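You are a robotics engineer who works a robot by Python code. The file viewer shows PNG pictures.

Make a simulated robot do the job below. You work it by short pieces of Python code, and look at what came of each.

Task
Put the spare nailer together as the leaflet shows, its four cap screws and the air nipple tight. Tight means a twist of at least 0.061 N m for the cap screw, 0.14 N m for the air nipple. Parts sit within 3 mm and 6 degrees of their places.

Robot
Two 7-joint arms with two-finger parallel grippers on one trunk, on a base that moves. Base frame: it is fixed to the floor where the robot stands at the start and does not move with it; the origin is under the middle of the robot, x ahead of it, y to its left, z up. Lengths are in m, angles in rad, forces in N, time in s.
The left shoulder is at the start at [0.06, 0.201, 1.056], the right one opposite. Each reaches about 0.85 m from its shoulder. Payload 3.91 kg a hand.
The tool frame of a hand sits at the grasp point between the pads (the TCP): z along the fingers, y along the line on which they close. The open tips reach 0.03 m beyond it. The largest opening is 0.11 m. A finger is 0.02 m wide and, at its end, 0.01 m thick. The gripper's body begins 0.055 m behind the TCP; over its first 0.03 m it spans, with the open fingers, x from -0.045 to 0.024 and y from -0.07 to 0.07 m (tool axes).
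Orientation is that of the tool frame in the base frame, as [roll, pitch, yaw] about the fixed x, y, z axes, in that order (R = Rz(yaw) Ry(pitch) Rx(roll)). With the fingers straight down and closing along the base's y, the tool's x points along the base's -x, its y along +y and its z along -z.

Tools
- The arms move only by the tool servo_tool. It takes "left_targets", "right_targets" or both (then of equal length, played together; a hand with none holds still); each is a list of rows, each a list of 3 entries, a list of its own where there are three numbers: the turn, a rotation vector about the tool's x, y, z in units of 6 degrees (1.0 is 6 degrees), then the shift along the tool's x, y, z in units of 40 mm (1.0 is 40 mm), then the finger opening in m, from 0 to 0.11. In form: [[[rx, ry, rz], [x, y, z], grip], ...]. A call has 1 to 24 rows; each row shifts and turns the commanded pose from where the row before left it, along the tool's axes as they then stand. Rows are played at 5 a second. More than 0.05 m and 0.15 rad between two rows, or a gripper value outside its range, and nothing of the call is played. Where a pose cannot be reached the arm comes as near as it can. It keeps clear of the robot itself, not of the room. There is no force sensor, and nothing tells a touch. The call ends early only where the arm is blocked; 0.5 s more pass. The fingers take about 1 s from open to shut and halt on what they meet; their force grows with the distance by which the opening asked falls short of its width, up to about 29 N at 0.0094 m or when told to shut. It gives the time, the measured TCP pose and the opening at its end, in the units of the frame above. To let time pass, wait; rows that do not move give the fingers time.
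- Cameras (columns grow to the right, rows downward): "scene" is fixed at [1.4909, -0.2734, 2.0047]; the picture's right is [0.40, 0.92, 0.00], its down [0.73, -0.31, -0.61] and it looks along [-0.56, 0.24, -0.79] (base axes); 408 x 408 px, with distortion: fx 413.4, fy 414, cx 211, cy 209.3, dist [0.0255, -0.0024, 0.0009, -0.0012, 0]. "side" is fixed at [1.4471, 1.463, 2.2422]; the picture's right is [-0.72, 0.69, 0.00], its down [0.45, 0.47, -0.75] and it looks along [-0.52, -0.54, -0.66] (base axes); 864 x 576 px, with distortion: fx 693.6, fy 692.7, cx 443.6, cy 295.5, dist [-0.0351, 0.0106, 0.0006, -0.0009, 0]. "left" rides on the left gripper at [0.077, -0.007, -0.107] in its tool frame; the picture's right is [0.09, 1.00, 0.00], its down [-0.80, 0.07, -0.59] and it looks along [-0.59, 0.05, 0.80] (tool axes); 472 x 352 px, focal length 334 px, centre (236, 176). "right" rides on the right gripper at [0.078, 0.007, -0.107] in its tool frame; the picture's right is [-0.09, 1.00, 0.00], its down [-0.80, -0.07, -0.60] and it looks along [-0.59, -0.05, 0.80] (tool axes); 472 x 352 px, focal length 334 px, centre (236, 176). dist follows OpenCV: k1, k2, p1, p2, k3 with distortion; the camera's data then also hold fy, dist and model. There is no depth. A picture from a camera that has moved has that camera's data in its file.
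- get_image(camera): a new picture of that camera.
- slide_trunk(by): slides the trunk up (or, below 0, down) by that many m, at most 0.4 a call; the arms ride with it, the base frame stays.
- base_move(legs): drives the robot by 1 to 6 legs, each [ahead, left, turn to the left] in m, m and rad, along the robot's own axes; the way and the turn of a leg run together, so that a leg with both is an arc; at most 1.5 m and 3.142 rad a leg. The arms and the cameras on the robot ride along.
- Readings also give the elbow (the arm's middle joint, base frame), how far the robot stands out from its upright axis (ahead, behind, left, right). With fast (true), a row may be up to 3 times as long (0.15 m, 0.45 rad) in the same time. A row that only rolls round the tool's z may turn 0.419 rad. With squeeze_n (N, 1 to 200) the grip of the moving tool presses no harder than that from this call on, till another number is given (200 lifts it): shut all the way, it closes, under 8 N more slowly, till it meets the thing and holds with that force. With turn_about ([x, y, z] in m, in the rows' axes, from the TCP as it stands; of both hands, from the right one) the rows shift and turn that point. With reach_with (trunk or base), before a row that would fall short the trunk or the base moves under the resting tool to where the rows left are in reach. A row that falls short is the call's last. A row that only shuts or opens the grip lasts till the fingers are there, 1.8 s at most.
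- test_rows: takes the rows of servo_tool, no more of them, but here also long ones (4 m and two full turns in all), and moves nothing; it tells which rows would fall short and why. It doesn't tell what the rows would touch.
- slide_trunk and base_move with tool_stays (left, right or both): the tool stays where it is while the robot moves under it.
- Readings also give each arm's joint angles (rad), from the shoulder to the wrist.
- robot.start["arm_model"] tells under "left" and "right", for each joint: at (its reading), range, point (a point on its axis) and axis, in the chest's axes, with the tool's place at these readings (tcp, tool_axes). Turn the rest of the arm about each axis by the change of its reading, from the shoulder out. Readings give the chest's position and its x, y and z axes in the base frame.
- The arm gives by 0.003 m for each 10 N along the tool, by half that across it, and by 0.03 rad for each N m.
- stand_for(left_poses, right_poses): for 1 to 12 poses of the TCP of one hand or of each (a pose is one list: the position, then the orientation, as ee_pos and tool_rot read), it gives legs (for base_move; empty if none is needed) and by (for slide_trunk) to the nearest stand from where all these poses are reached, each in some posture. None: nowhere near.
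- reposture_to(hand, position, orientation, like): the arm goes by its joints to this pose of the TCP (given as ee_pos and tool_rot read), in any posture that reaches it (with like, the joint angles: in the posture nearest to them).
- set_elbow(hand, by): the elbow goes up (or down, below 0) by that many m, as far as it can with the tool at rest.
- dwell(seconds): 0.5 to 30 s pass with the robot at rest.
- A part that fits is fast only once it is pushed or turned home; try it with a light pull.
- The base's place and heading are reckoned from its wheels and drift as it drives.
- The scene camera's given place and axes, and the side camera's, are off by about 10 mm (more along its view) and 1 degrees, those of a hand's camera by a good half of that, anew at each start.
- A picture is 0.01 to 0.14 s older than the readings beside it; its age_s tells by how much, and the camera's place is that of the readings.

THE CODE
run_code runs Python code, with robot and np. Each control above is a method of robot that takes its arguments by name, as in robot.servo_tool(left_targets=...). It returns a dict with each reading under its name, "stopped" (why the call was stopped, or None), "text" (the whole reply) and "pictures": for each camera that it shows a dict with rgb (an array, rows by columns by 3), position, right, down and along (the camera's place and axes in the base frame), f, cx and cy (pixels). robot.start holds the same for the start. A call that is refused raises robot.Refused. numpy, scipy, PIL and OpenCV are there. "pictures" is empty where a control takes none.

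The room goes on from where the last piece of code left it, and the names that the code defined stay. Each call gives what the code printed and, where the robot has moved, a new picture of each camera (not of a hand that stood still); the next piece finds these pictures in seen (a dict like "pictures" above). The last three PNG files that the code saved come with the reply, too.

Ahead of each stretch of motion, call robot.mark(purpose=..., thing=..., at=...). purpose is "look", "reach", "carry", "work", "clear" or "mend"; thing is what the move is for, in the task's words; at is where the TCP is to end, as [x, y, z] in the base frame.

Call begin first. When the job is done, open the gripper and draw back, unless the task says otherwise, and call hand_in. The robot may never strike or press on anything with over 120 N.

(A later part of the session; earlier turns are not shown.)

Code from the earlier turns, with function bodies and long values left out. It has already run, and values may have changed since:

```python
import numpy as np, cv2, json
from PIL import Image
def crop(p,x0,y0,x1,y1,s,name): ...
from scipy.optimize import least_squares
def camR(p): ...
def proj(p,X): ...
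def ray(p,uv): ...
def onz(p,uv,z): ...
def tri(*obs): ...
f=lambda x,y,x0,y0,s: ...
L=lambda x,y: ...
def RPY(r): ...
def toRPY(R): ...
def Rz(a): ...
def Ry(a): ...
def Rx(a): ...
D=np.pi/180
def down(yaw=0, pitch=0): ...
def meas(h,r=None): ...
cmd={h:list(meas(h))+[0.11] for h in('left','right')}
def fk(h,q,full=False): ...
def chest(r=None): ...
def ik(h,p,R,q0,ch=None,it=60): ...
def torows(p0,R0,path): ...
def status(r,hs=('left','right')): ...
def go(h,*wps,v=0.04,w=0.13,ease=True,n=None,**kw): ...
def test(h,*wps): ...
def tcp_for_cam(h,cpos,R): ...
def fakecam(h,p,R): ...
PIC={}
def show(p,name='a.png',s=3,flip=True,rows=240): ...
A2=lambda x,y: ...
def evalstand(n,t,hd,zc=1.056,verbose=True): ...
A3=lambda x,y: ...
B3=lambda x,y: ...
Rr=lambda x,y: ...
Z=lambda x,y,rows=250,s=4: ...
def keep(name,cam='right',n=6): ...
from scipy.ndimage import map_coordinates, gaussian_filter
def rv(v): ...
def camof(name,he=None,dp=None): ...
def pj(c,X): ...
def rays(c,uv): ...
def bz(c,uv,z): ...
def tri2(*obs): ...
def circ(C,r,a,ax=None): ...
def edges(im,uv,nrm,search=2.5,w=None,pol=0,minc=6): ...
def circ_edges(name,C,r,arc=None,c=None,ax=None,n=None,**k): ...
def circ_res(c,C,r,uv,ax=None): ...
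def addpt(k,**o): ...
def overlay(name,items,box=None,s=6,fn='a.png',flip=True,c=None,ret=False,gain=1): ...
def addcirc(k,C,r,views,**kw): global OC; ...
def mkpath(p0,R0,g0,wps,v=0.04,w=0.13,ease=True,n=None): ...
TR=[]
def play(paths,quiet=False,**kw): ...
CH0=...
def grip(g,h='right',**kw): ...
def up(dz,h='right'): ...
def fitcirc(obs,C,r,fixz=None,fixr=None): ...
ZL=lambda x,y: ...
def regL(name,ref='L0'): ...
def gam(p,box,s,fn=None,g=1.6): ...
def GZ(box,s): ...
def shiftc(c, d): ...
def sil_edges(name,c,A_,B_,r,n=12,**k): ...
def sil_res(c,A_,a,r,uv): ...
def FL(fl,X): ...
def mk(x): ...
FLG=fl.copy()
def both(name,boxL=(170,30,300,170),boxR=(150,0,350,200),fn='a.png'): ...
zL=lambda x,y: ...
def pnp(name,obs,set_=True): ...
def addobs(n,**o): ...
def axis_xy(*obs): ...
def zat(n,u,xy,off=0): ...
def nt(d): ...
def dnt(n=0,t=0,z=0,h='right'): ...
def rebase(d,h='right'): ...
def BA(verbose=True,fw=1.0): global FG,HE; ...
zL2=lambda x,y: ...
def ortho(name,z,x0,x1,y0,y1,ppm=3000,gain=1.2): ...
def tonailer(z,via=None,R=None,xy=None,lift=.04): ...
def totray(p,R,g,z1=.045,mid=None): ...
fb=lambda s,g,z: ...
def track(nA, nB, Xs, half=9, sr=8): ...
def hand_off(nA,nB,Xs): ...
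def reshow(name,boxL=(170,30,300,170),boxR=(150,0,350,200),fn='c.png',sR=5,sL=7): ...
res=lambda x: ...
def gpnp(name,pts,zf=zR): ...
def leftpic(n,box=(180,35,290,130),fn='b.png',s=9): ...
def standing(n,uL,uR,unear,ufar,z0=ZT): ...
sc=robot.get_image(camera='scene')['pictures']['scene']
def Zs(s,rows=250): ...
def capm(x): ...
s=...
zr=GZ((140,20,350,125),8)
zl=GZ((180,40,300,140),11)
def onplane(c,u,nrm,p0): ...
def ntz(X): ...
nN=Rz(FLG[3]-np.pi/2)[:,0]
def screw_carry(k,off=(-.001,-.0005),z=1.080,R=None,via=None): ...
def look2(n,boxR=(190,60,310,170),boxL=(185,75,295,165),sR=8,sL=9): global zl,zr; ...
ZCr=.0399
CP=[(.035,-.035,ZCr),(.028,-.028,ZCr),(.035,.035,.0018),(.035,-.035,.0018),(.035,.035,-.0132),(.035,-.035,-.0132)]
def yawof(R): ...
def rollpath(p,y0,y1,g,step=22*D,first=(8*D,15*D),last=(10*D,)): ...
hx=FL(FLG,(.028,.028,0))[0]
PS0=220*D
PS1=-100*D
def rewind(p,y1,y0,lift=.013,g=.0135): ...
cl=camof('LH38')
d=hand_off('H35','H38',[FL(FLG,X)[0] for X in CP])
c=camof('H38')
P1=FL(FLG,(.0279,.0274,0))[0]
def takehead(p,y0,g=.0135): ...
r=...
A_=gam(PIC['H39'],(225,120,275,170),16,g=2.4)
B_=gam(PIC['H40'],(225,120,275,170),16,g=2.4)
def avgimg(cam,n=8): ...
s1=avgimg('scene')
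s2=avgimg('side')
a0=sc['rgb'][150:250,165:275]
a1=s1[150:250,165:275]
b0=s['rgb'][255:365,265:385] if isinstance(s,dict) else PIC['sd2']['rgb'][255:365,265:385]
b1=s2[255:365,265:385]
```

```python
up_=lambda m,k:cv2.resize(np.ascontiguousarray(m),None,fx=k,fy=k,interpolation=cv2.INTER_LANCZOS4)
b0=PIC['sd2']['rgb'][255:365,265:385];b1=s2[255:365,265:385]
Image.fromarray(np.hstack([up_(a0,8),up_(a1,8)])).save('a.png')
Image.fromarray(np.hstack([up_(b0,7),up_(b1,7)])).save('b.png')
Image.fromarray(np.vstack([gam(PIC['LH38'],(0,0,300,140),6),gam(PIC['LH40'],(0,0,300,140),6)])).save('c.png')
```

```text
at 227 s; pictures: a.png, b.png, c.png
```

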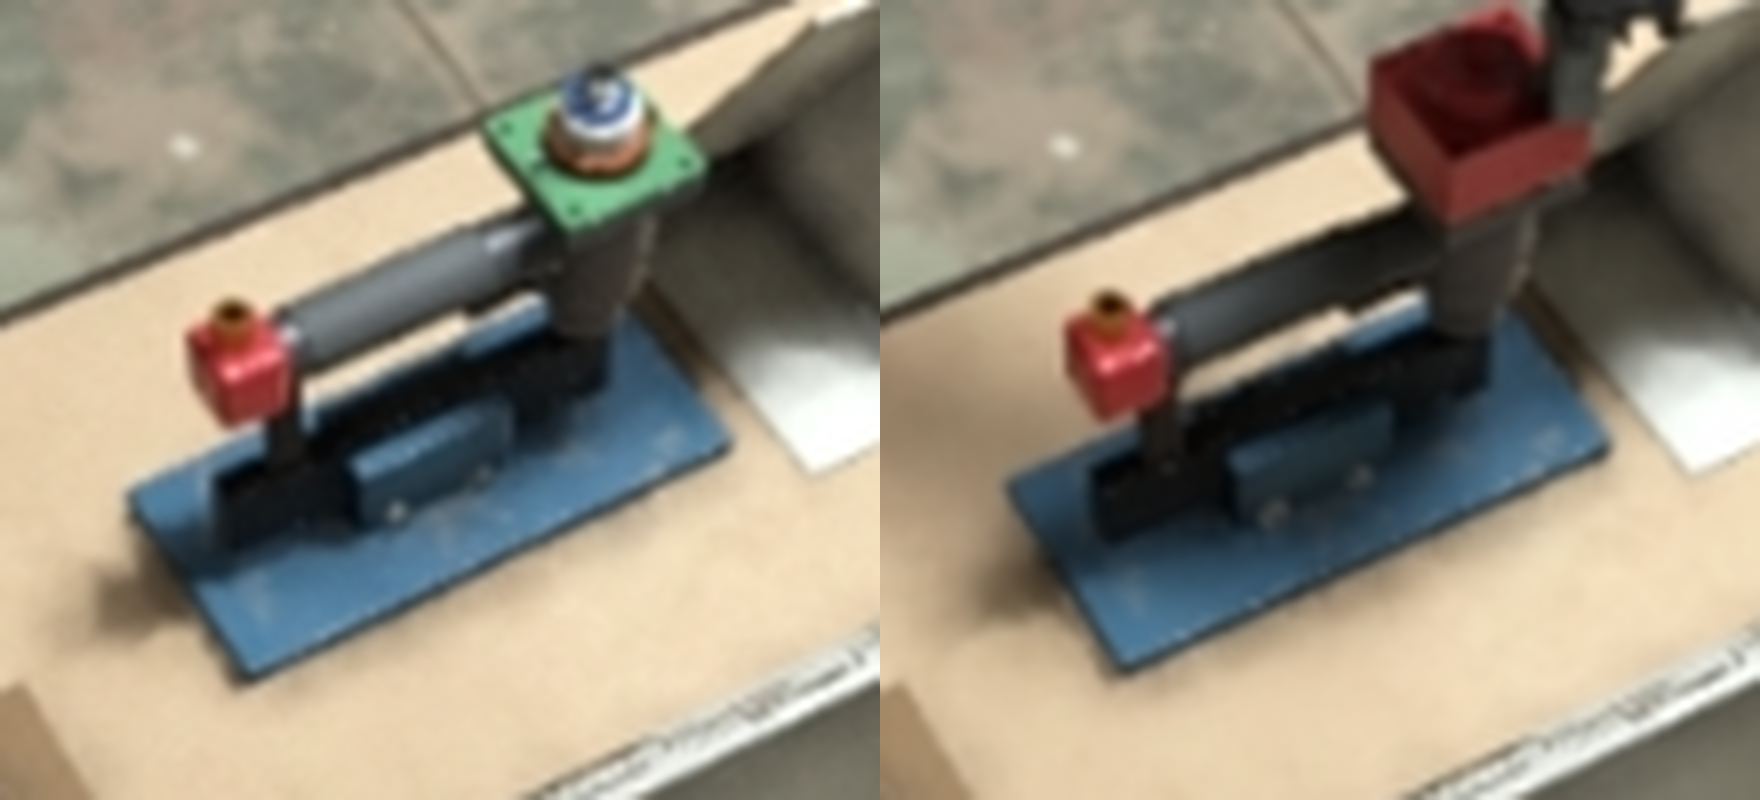

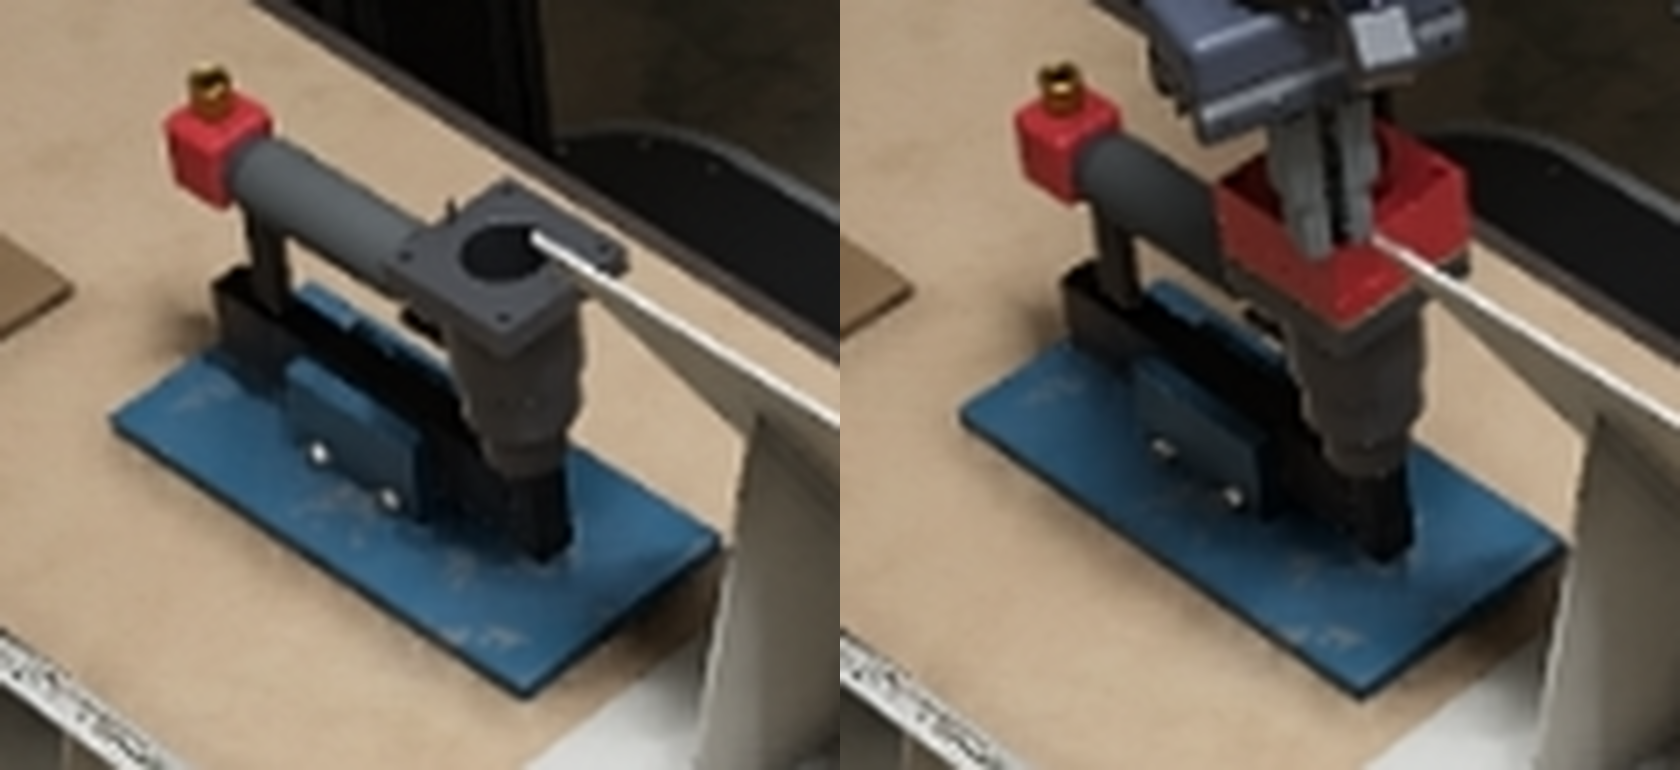

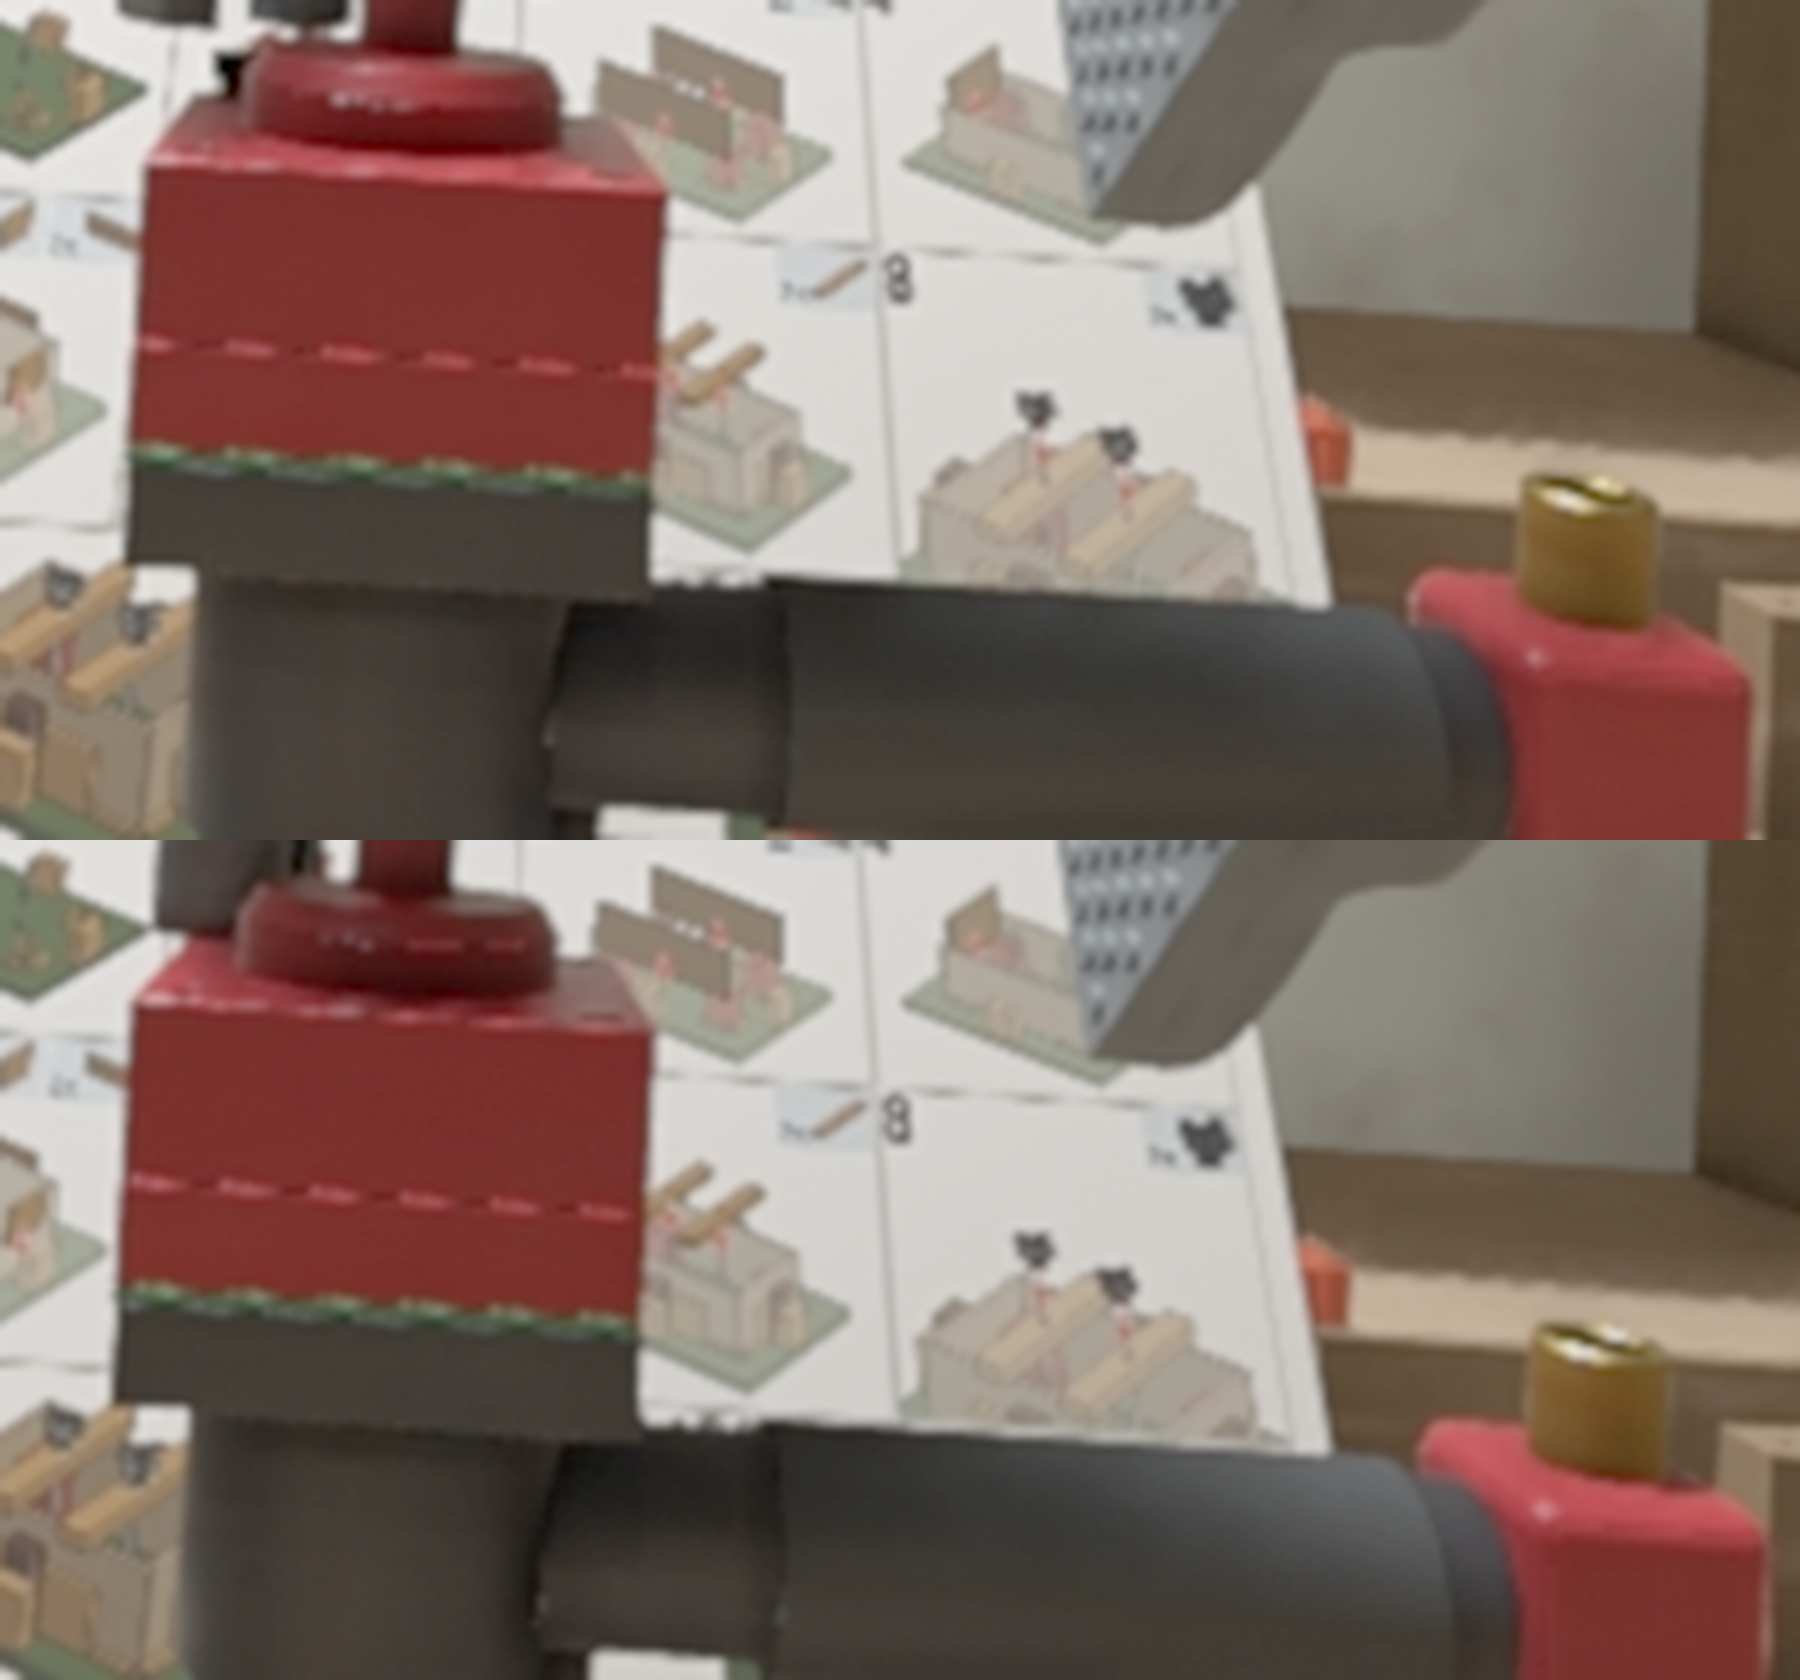

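```python
FLG0=FLG.copy()
def capedges():
    h=.035;E=[]  # (A,B,normals of adjoining faces)
    cs=[(h,h),(-h,h),(-h,-h),(h,-h)];ns=[(0,1,0),(-1,0,0),(0,-1,0),(1,0,0)]
    for i in range(4):
        a,b=cs[i],cs[(i+1)%4]
        E.append(((*a,ZCr),(*b,ZCr),[(0,0,1)]))
        E.append(((*a,.0018),(*b,.0018),[ns[i]]))
        E.append(((*a,-.0132),(*b,-.0132),[ns[i]]))
        E.append(((*a,-.012),(*a,ZCr),[ns[i],ns[i-1]]))
    return E
def fingermask(gap):
    m=np.zeros((352,472),np.uint8);w=gap*1e3
    cv2.fillPoly(m,[np.int32([(222-w*1.15,119),(277+w*1.15,115),(300+w*1.3,150),(325+w*1.8,240),(180-w*1.8,248),(203-w*1.3,160)])],1)
    cv2.fillPoly(m,[np.int32([(0,255),(472,228),(472,352),(0,352)])],1)
    return m
def capfit(name,gap=.0135,fl=None,plot=None,sr=(7,3.5,2)):
    """pose of the nailer's cap (x,y,z,yaw, tilt) in the commanded frame of that picture"""
    fl=(FLG if fl is None else fl).copy();c=camof(name,dp=np.zeros(6));m=fingermask(gap)
    img=np.sqrt(PIC[name]['rgb'].astype(np.float32)/255)
    ctr=PIC[name]['cmd'][0]
    def W(x,P): return (FL(fl,P)-ctr)@rv(x[3:]).T+ctr+x[:3]
    x=np.zeros(6)
    for s_ in sr:
        Ps=[];Ns=[];Us=[]
        def add(P,T):
            u=pj(c,W(x,P));d=pj(c,W(x,P+T*1e-4))-u;d/=np.linalg.norm(d,axis=1)[:,None];nn=d[:,::-1]*[1,-1]
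            for Pi,ui,di,ni in zip(P,u,d,nn):
                if not(6<ui[0]<465 and 6<ui[1]<345) or m[int(ui[1]),int(ui[0])]: continue
                ss=np.arange(-s_-1,s_+1.01,.25);G=ui+ss[:,None,None]*ni+np.array([-1,0,1])[None,:,None]*di
                pr=np.stack([map_coordinates(img[...,k],[G[...,1],G[...,0]],order=1,mode='nearest').mean(1) for k in range(3)],1)
                g=np.linalg.norm(pr[6:]-pr[:-6],axis=1);sm=ss[3:-3];gw=g*np.exp(-.5*(sm/(s_*.9))**2);i=np.argmax(gw)
                if g[i]<.05 or i in(0,len(g)-1): continue
                k=slice(max(0,i-2),i+3);o=np.sum(sm[k]*g[k]**4)/np.sum(g[k]**4)
                Ps.append(Pi);Ns.append(ni);Us.append(ui+o*ni)
        cl_=Rz(fl[3]-np.pi/2).T@(c[0]-fl[:3])
        for A,B,nr in capedges():
            A=np.array(A);B=np.array(B)
            if not any(np.dot(cl_-A,q)>.004 for q in nr): continue
            n_=int(np.linalg.norm(B-A)/.003);P=A+np.linspace(.06,.94,n_)[:,None]*(B-A)
            if A[2]==ZCr:   # hidden behind the boss?
                keepi=[]
                for Pi in P:
                    q=Pi+(cl_-Pi)*np.linspace(0,.028,12)[:,None]/(cl_[2]-Pi[2]);rr=np.linalg.norm(q[:,:2],axis=1);hh=q[:,2]-ZCr
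                    keepi.append(not np.any(rr<np.where(hh<.0135,.0255,.009)))
                P=P[np.array(keepi)]
            if len(P): add(P,np.tile((B-A)/np.linalg.norm(B-A),(len(P),1)))
        Ps,Ns,Us=map(np.array,(Ps,Ns,Us))
        f=lambda x:np.r_[np.sum((pj(c,W(x,Ps))-Us)*Ns,1)/.5,x/[3e-3,3e-3,2.5e-3,.003,.003,.04]]
        so=least_squares(f,x,x_scale=1e-3,loss='cauchy');x=so.x
    e=so.fun[:-6]*.5
    out=np.r_[W(x,np.zeros((1,3)))[0],fl[3]+x[5]]
    T=(rv(x[3:]).T@(-x[:3])+ctr-fl[:3])@Rz(fl[3]-np.pi/2)   # TCP in the nailer's frame
    print(name,'n',len(e),'inl',int((abs(e)<.7).sum()),'TCP in nailer frame',np.round(T*1e3,2),'yaw',round(out[3]/D,2),'tilt',np.round(x[3:5]/D,2))
    if plot:
        big=cv2.resize(PIC[name]['rgb'],None,fx=4,fy=4,interpolation=cv2.INTER_LANCZOS4)
        for u,ee in zip(Us,e): cv2.circle(big,tuple(np.int32(u*4+2)),3,(0,255,0) if abs(ee)<.7 else (255,255,0),-1)
        Image.fromarray(big[:1000][::-1,::-1]).save(plot)
    return T,out,lambda P:W(x,P)
for n_,g_ in (('H35',.007),('H36',.007),('H37',.007),('H38',.0138),('H39',.007)): capfit(n_,g_,plot='a.png' if n_=='H38' else None)
T,out,Wf=capfit('H40',.007,plot='b.png')
```

```text
H35 n 106 inl 96 TCP in nailer frame [28.09 28.49 74.99] yaw 97.31 tilt [-0.02 -0.08]
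H36 n 111 inl 97 TCP in nailer frame [27.4  28.24 72.47] yaw 97.27 tilt [ 0.55 -0.23]
H37 n 113 inl 86 TCP in nailer frame [27.9  25.73 70.16] yaw 97.55 tilt [ 0.03 -0.44]
H38 n 102 inl 89 TCP in nailer frame [30.73 28.15 81.34] yaw 96.94 tilt [ 0.17 -0.92]
H39 n 98 inl 83 TCP in nailer frame [29.9  27.77 70.47] yaw 97.19 tilt [ 0.04 -1.01]
H40 n 109 inl 75 TCP in nailer frame [24.25 23.95 65.44] yaw 96.77 tilt [-0.1   1.12]
at 227 s; pictures: a.png, b.png
```

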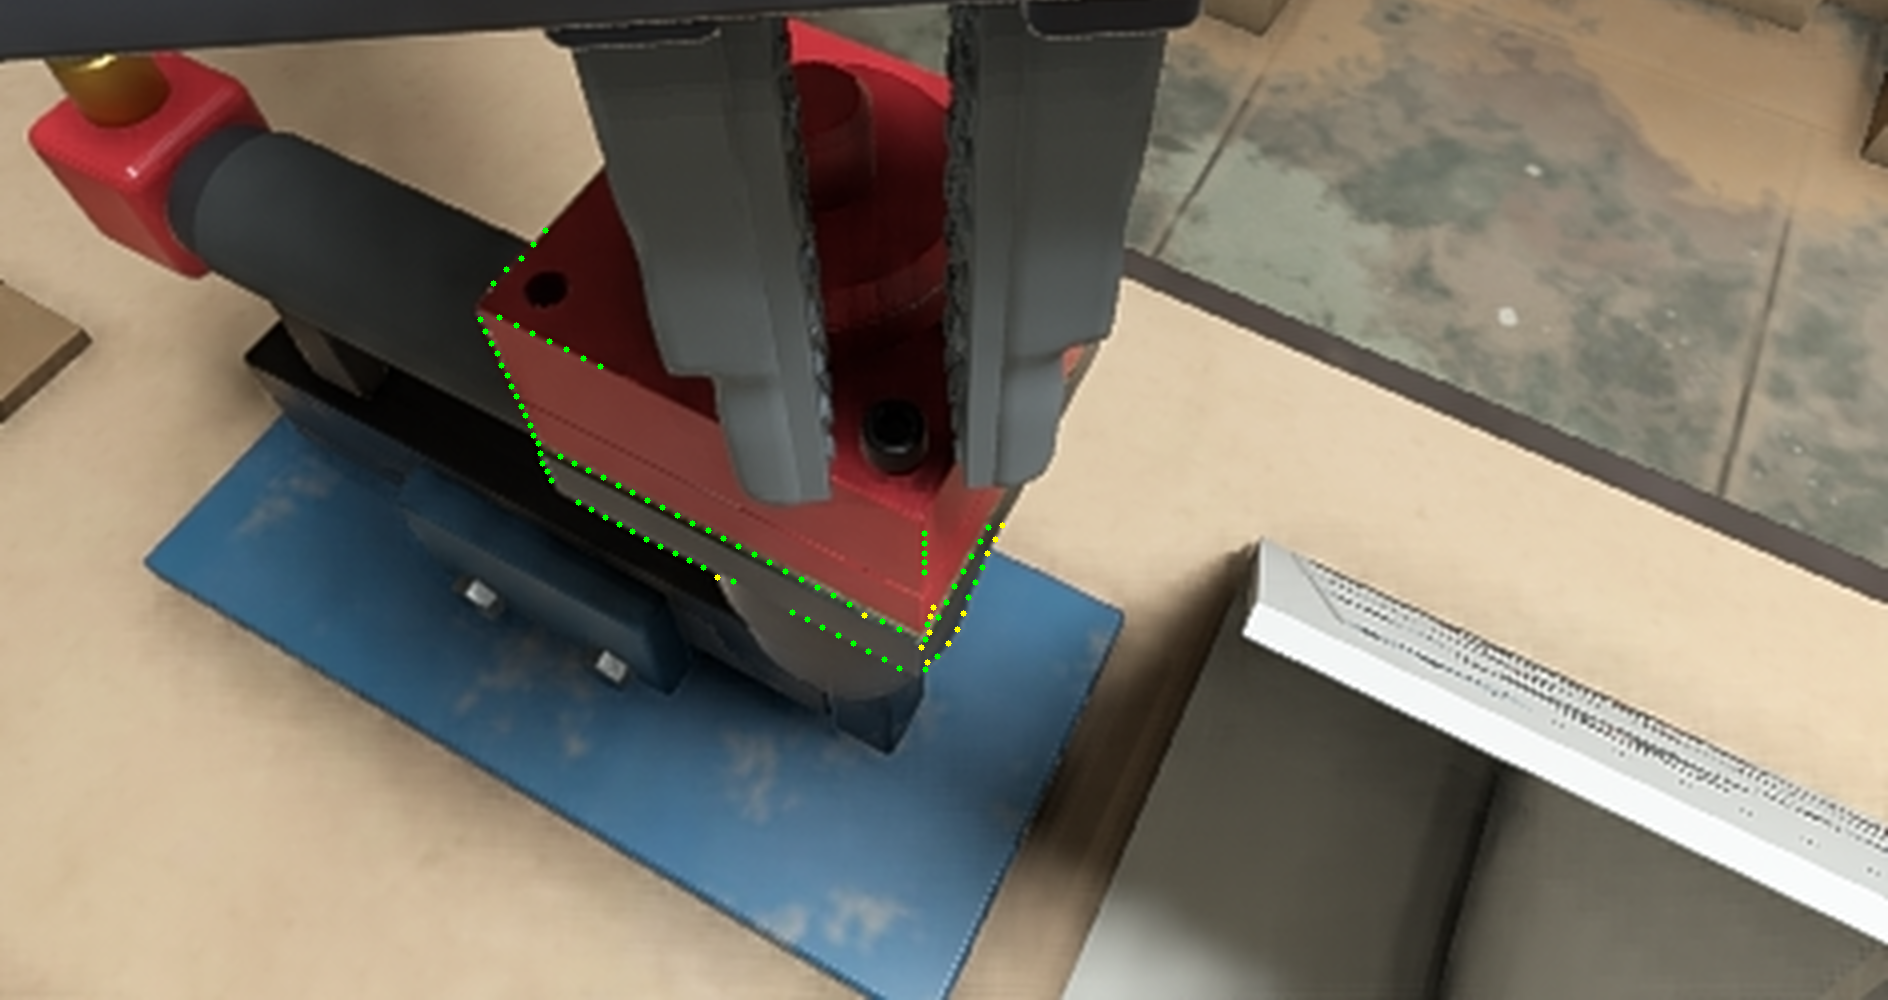

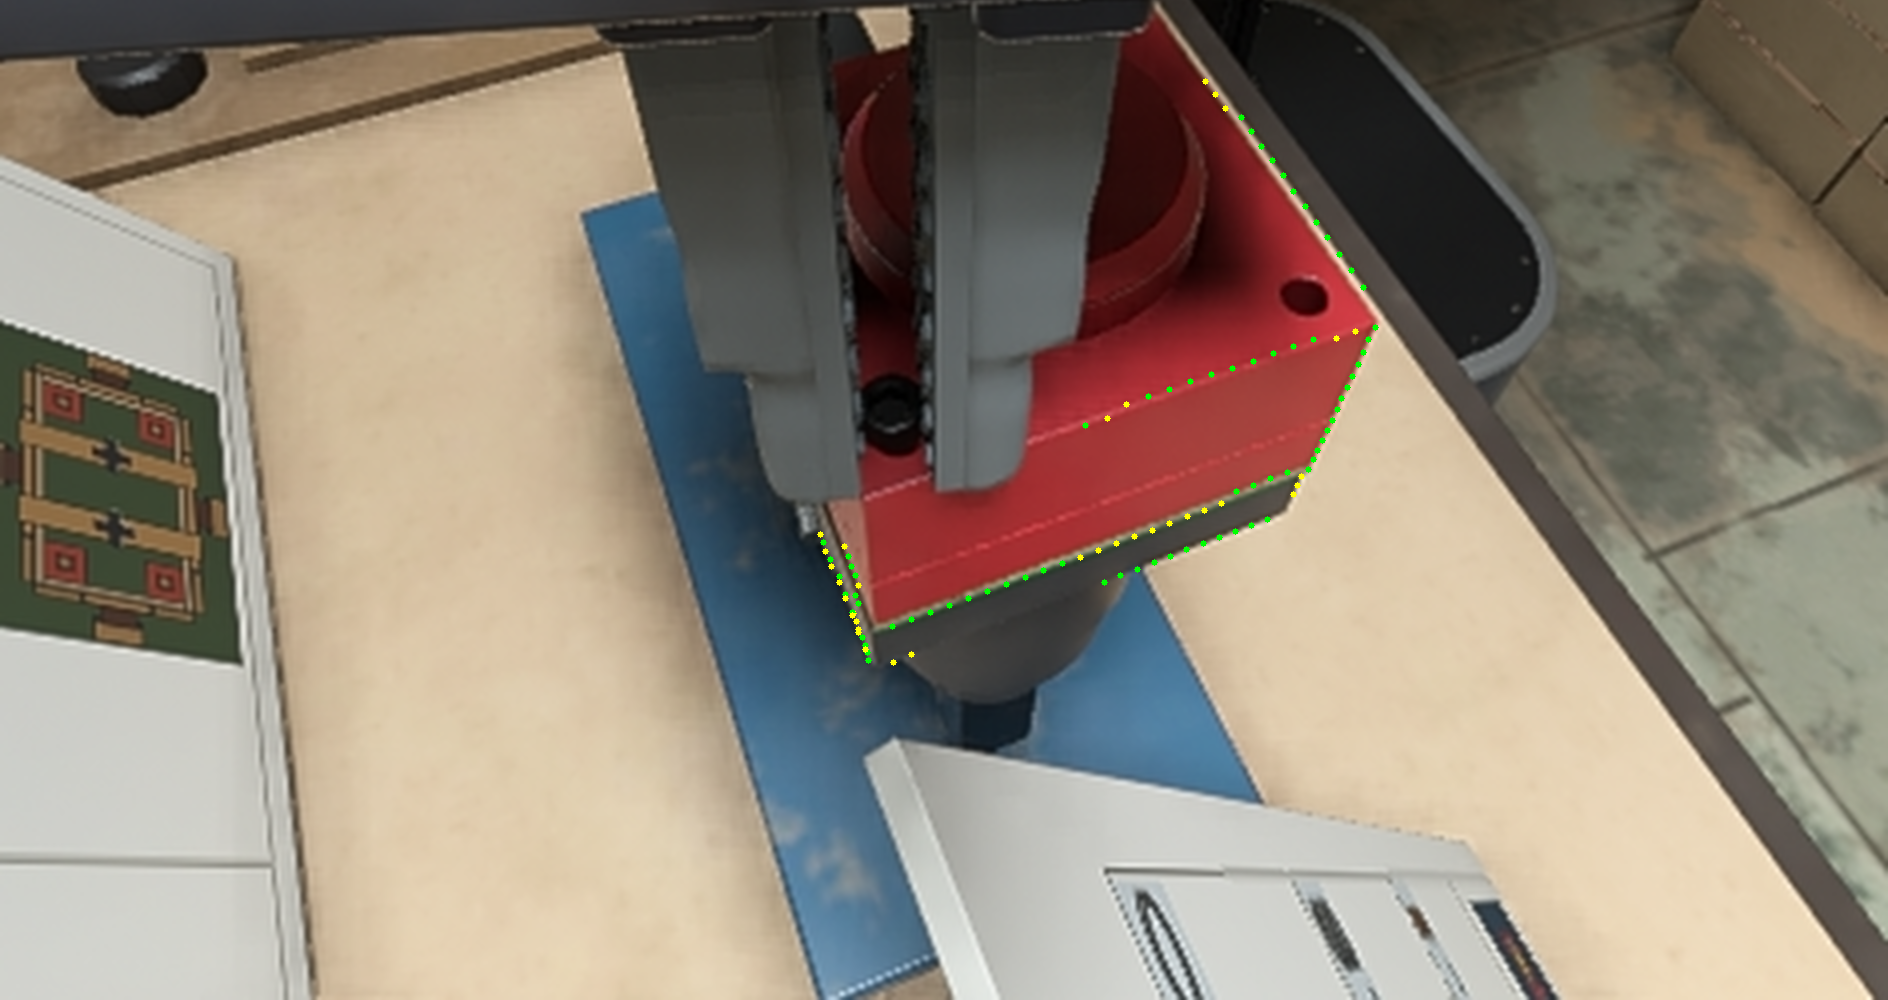

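```python
r=play({'right':rewind(P1,PS1,PS0)})
look2('H41',boxR=(200,90,300,180),sR=9,boxL=(235,85,285,135),sL=17)
A_=gam(PIC['LH38'],(245,115,275,137),30,g=1.4);B_=gam(PIC['LH41'],(245,115,275,137),30,g=1.4)
Image.fromarray(np.hstack([A_,B_])).save('b.png')
for n_ in('LH38','LH41'):
    print(n_);print(cv2.cvtColor(PIC[n_]['rgb'],cv2.COLOR_RGB2GRAY)[120:135,256:270][::-1,::-1])
```

```text
right cmd [0.6577 0.2187 1.046 ] err [0.2 0.8 1.4] [0.27 0.   0.11] fk [ 1.2 -2.1  3.4] [ 0.37 -0.08  0.14] gap 0.0139 q [ 0.23  0.65 -0.43  0.9  -0.04  1.44 -2.7 ] ch 1.0559 t 231.0 
left shift [-0.3968  0.33  ] split 900
LH38
[[192 202 195 174 164 171 194 212 214 214 215 214 204 164]
 [213 220 218 213 212 215 219 220 216 213 203 174 139  98]
 [211 217 216 218 220 211 203 202 197 185 168 135  89  66]
 [208 215 214 218 211 164 126 121 119 109  99  79  57  64]
 [210 214 214 220 210 133  49  29  31  30  30  30  48  65]
 [211 214 214 222 213 131  33   0   0   1  11  42  67  67]
 [213 214 214 222 213 132  38   0   1   3  28  58  69  62]
 [214 214 215 220 214 155  76  22   1   5  38  67  65  54]
 [215 216 218 222 222 191 122  48   2   4  39  65  57  46]
 [217 215 209 209 204 178 121  54   5   7  39  61  53  43]
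 [218 194 153 142 134 114  77  34   5  15  43  59  51  42]
 [204 154  93  72  65  55  39  23  19  26  45  56  49  40]
 [168 106  64  57  55  51  45  41  38  39  47  53  45  37]
 [123  72  61  62  60  58  53  50  47  47  51  53  43  36]
 [ 84  63  64  63  61  57  54  54  51  51  56  53  42  35]]
LH41
[[204 207 208 203 201 201 202 208 209 209 209 204 192 158]
 [205 211 211 211 212 213 212 211 211 207 196 167 133  95]
 [202 209 207 208 209 207 208 209 206 188 164 130  88  61]
 [202 208 207 209 207 185 177 180 172 142 119  98  73  59]
 [203 207 207 213 203 144 103 103  97  73  61  60  60  55]
 [204 207 207 215 206 127  39  22  22  17  30  50  57  50]
 [206 206 207 215 207 127  31   0   1  20  48  61  57  47]
 [207 206 207 215 204 126  35   1   3  32  58  61  50  44]
 [208 207 210 215 202 135  69  32   5  34  59  54  44  41]
 [210 209 205 204 192 151 108  58  12  36  61  53  42  39]
 [212 196 166 145 135 119  95  50  12  35  60  54  41  36]
 [196 152 106  80  72  66  55  34  23  37  57  50  40  35]
 [154  98  65  59  58  54  49  46  44  48  54  46  36  32]
 [100  67  62  64  62  58  55  53  53  55  53  43  33  29]
 [ 69  65  66  65  62  58  55  55  56  56  51  41  32  28]]
at 231 s; pictures: scene, right, side, a.png, b.png
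```

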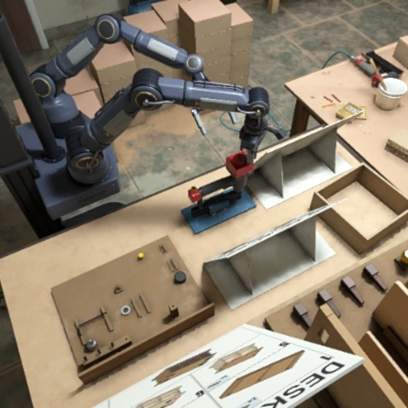

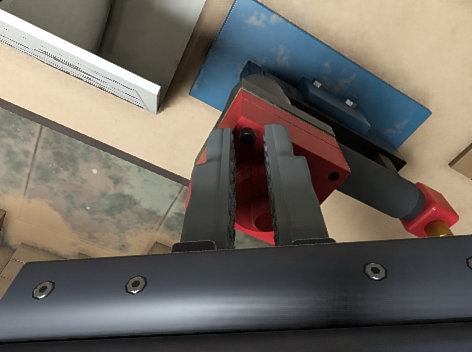

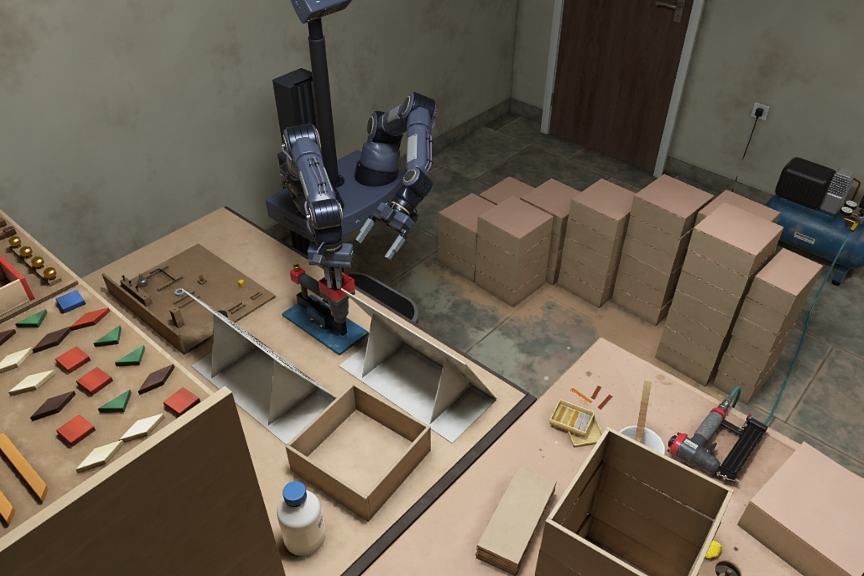

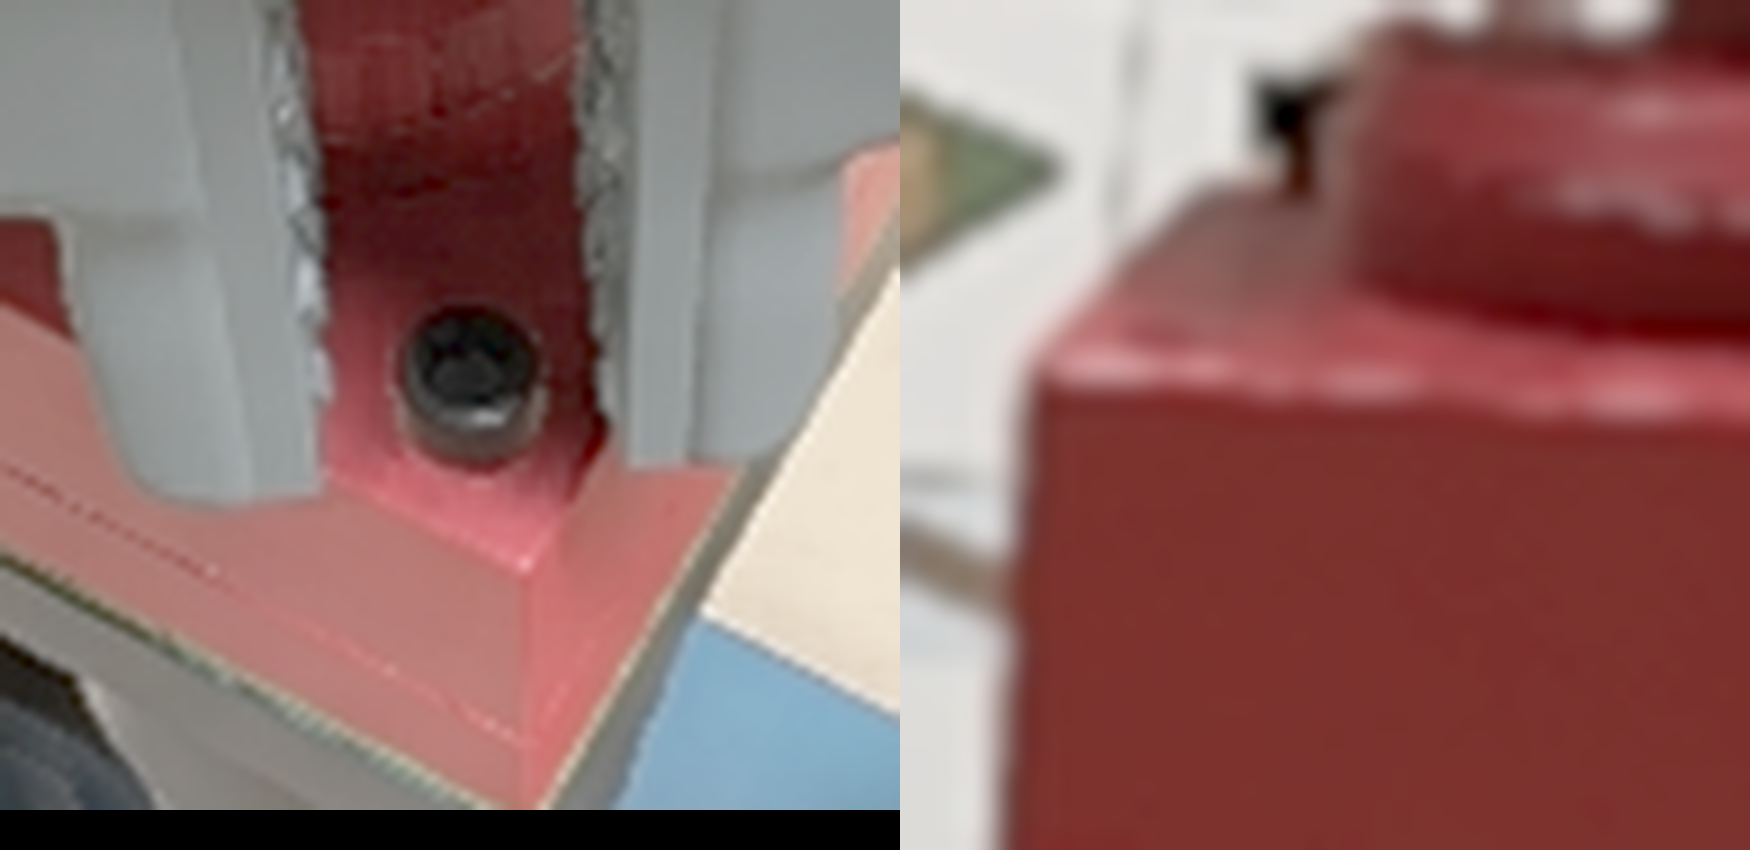

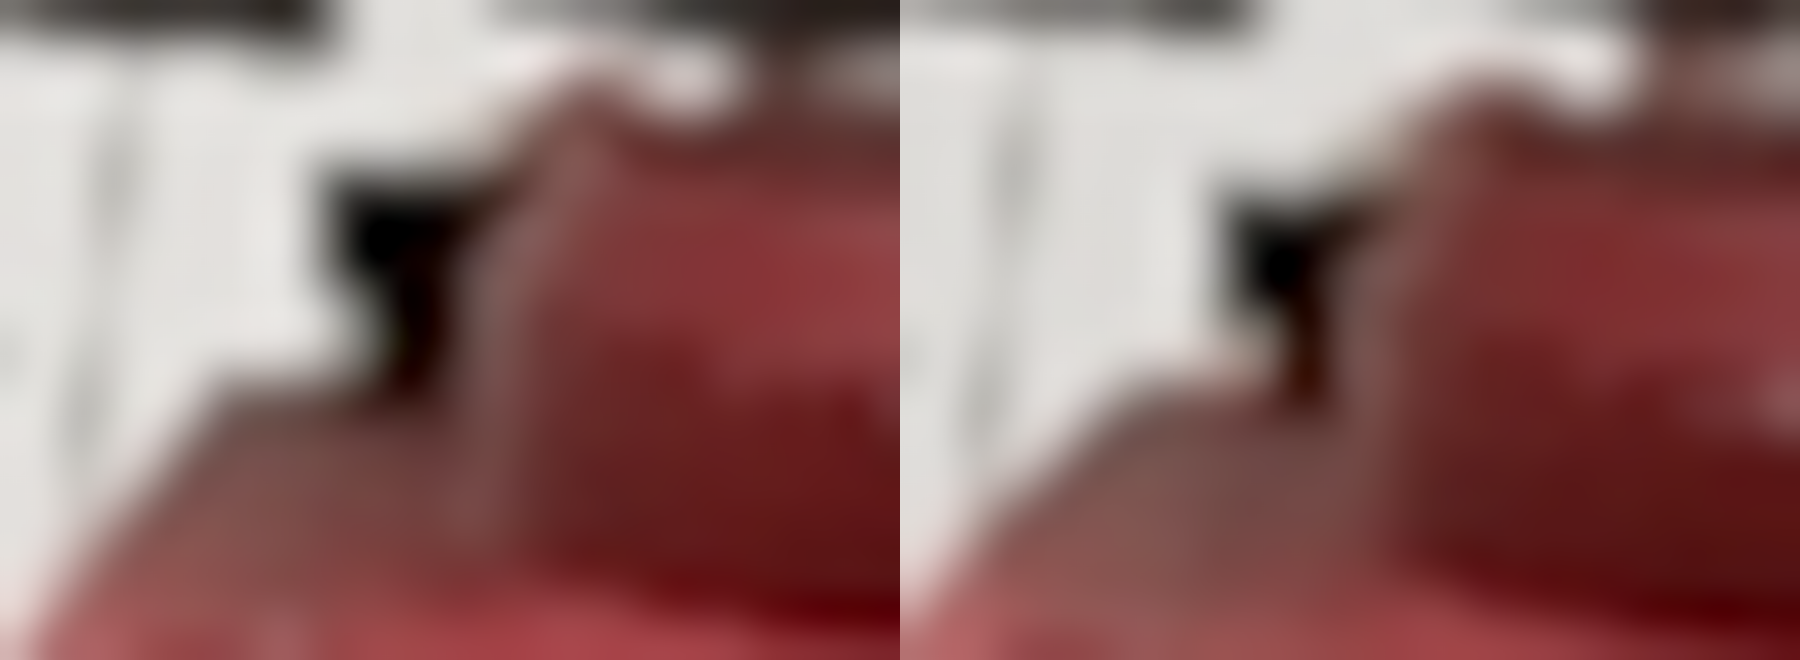

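```python
from scipy import ndimage as ndi
def ztrue(name=None,i=-1):
    h,p,R,pm,Rm,pf,Rf,c,Rc=TR[i]
    return p[2]+.5*((pm-p)[2]+(CH0[0]+CH0[1]@pf-p)[2]+(c[2]-1.0563))-.0003
def headblob(name,ztop,dz,plot=None):
    """head's axis minus the TCP, in the base frame; ztop over the flange, dz true-minus-commanded height"""
    c=camof(name,dp=np.r_[0,0,dz,0,0,0]);p,R=PIC[name]['cmd'][:2];zm=FLG[2]+ztop-.0025
    u0=pj(c,[p[0],p[1],zm])[0];k=4;x0,y0=int(u0[0])-20,int(u0[1])-20
    im=cv2.resize(PIC[name]['rgb'][y0:y0+41,x0:x0+41].astype(np.float32),None,fx=k,fy=k,interpolation=cv2.INTER_CUBIC)
    red=(im[...,0]-im[...,1])/(im[...,0]+im[...,1]+25);red=np.clip(red,0,.35)
    # silhouette of the head, and a band round it
    a=np.linspace(0,2*np.pi,40);P=np.vstack([np.c_[p[0]+.0035*np.cos(a),p[1]+.0035*np.sin(a),np.full(40,zm+s)] for s in(-.0025,.0025)])
    hull=cv2.convexHull(np.float32((pj(c,P)-u0)*k+48));m=np.zeros((97,97),np.uint8);cv2.fillConvexPoly(m,np.int32(np.round(hull*16)),1,shift=4)
    band=cv2.dilate(m,cv2.getStructuringElement(cv2.MORPH_ELLIPSE,(17,17)))-m;inn=m-cv2.erode(m,cv2.getStructuringElement(cv2.MORPH_ELLIPSE,(17,17)))
    K=band/band.sum()-inn/inn.sum();sc_=cv2.matchTemplate(red,K.astype(np.float32),cv2.TM_CCORR);_,mv,_,ml=cv2.minMaxLoc(sc_)
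    u=np.array([x0,y0])+(np.array(ml)+48+.5)/k-.5
    d=bz(c,u,zm)-p;d[2]=0
    if plot is not None:
        big=cv2.resize((255*(np.clip(im,0,255)/255)**.5).astype(np.uint8),None,fx=3,fy=3)
        cv2.polylines(big,[np.int32((hull[:,0]+ml+.5)*3)],True,(0,255,0),1);plot.append(big[::-1,::-1])
    print(name,'head-TCP: forward %.2f left %.2f mm'%(-d@R[:,0]*1e3,d@R[:,1]*1e3),'score %.2f'%mv)
    return d,mv
pl=[]
for n_,zt_,dz_ in (('H35',.0495,.0018),('H36',.0478,.0032),('H37',.0472,.0028),('H38',.0472,.0017),('H39',.0472,.0028),('H40',.0466,.0028),('H41',.0466,.002)): headblob(n_,zt_,dz_,pl)
Image.fromarray(np.vstack([np.hstack(pl[:4]),np.hstack(pl[3:])])).save('a.png')
print(ztrue()-cmd['right'][0][2])
```

```text
H35 head-TCP: forward -0.80 left 0.41 mm score 0.05
H36 head-TCP: forward 0.07 left 0.91 mm score 0.04
H37 head-TCP: forward -0.16 left -0.36 mm score 0.10
H38 head-TCP: forward 3.44 left -0.06 mm score 0.17
H39 head-TCP: forward 2.38 left 0.28 mm score 0.08
H40 head-TCP: forward 0.16 left -0.49 mm score 0.08
H41 head-TCP: forward 1.72 left -0.28 mm score 0.17
0.0019163306248117795
at 231 s; pictures: a.png
```

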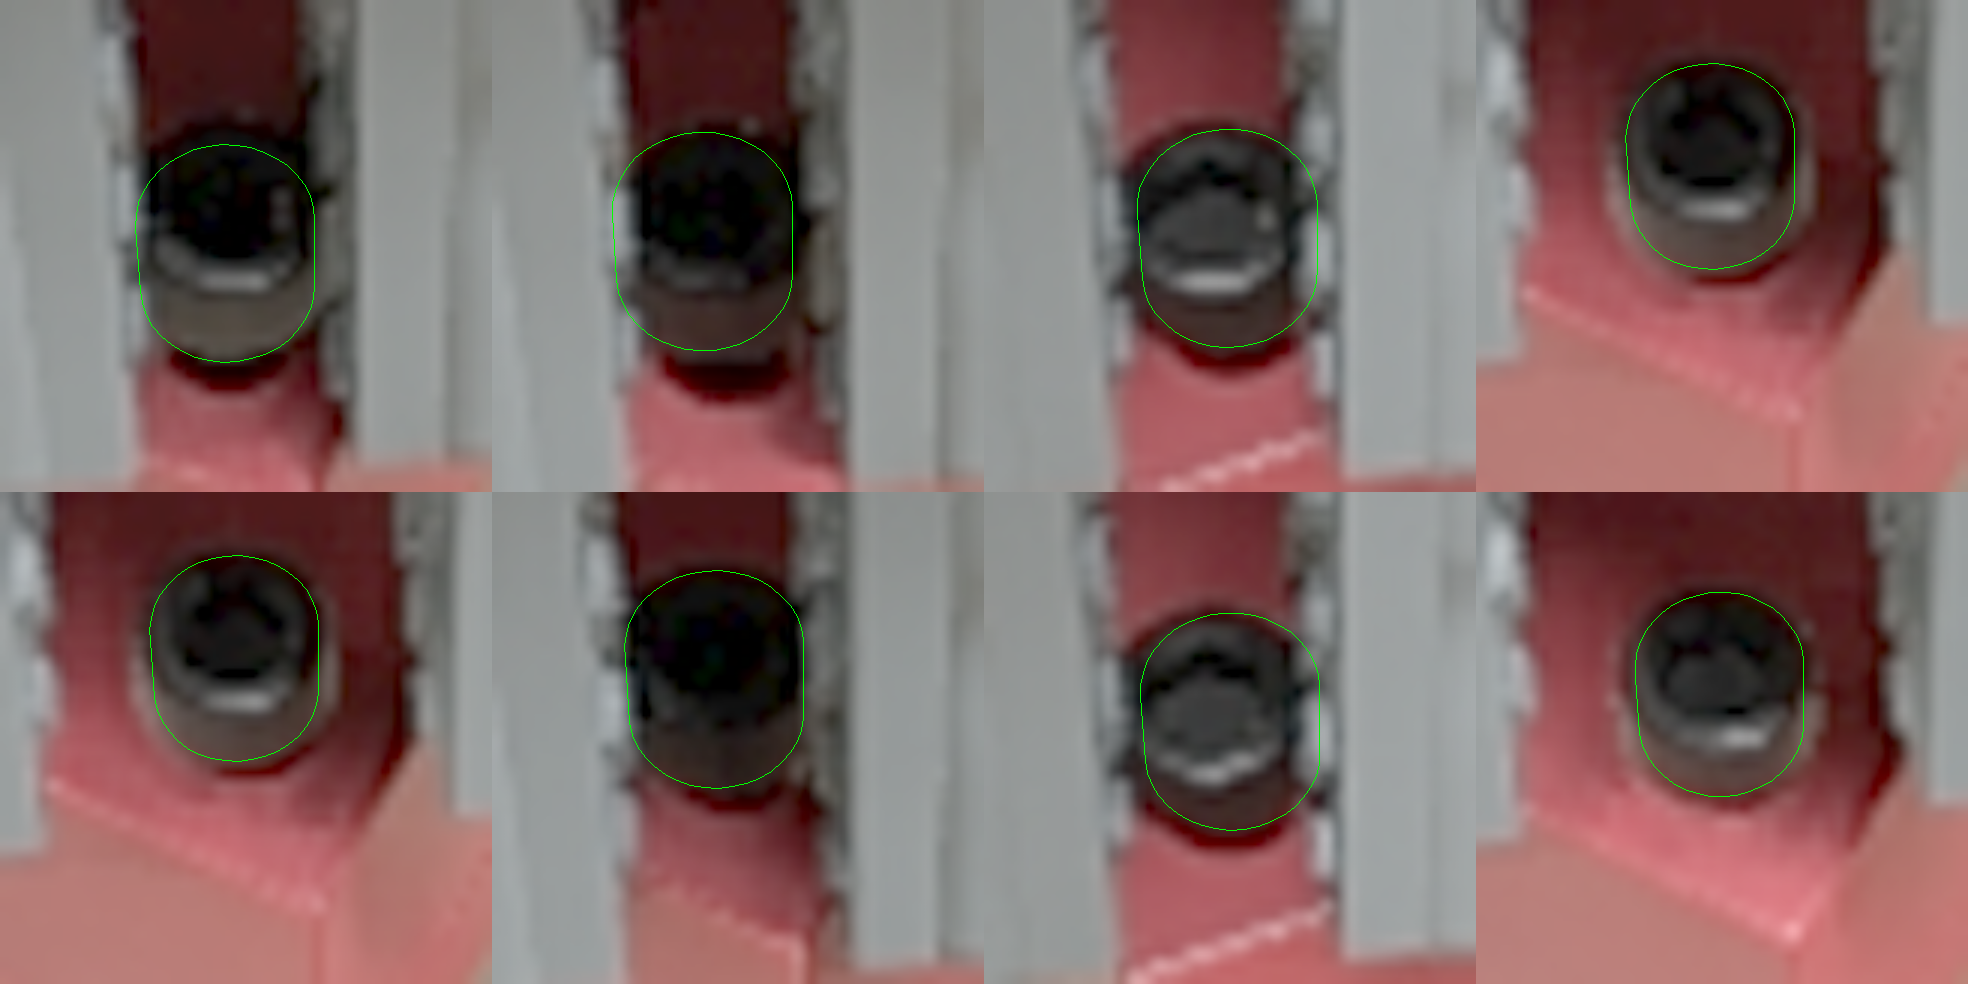

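```python
d,_=headblob('H41',.0466,.0019)
PS0=228*D;PS1=-114*D
P1=P1+d;P1[2]=1.0338
g=.0135
r=play({'right':[(P1+[0,0,.006],down(226*D),g),(P1+[0,0,.0015],down(PS0),g),(P1,down(PS0),g)]})
keep('H42');pl=[];d,_=headblob('H42',.0466,ztrue()-P1[2],pl);print(ztrue()-FLG[2])
if np.linalg.norm(d)>.0004: P1=P1+.8*d
r=play({'right':[(P1,down(PS0),g),(P1,down(PS0),0.)]})
look2('H43',boxR=(200,90,300,180),sR=9,boxL=(235,85,285,135),sL=17);headblob('H43',.0466,ztrue()-P1[2],pl);print(ztrue()-FLG[2])
Image.fromarray(np.hstack(pl)).save('b.png')
```

```text
H41 head-TCP: forward 1.66 left -0.28 mm score 0.17
right cmd [0.6562 0.2178 1.0338] err [0.8 0.7 0.6] [ 0.06  0.15 -0.04] fk [ 0.6 -0.5  2.8] [ 0.27  0.08 -0.17] gap 0.014 q [ 0.24  0.65 -0.4   0.93 -0.06  1.41 -2.82] ch 1.0559 t 231.9 
H42 head-TCP: forward 0.39 left 1.14 mm score 0.16
0.07141222823111293
right cmd [0.6567 0.217  1.0338] err [1.3 2.3 1. ] [-0.1   0.14 -0.04] fk [ 0.2 -0.6  2.8] [ 0.01  0.07 -0.16] gap 0.0074 q [ 0.24  0.65 -0.4   0.93 -0.06  1.41 -2.82] ch 1.0559 t 232.6 
left shift [-0.3602  0.4766] split 900
H43 head-TCP: forward 0.77 left 0.88 mm score 0.04
0.07161095196208644
at 233 s; pictures: scene, right, side, a.png, b.png
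```

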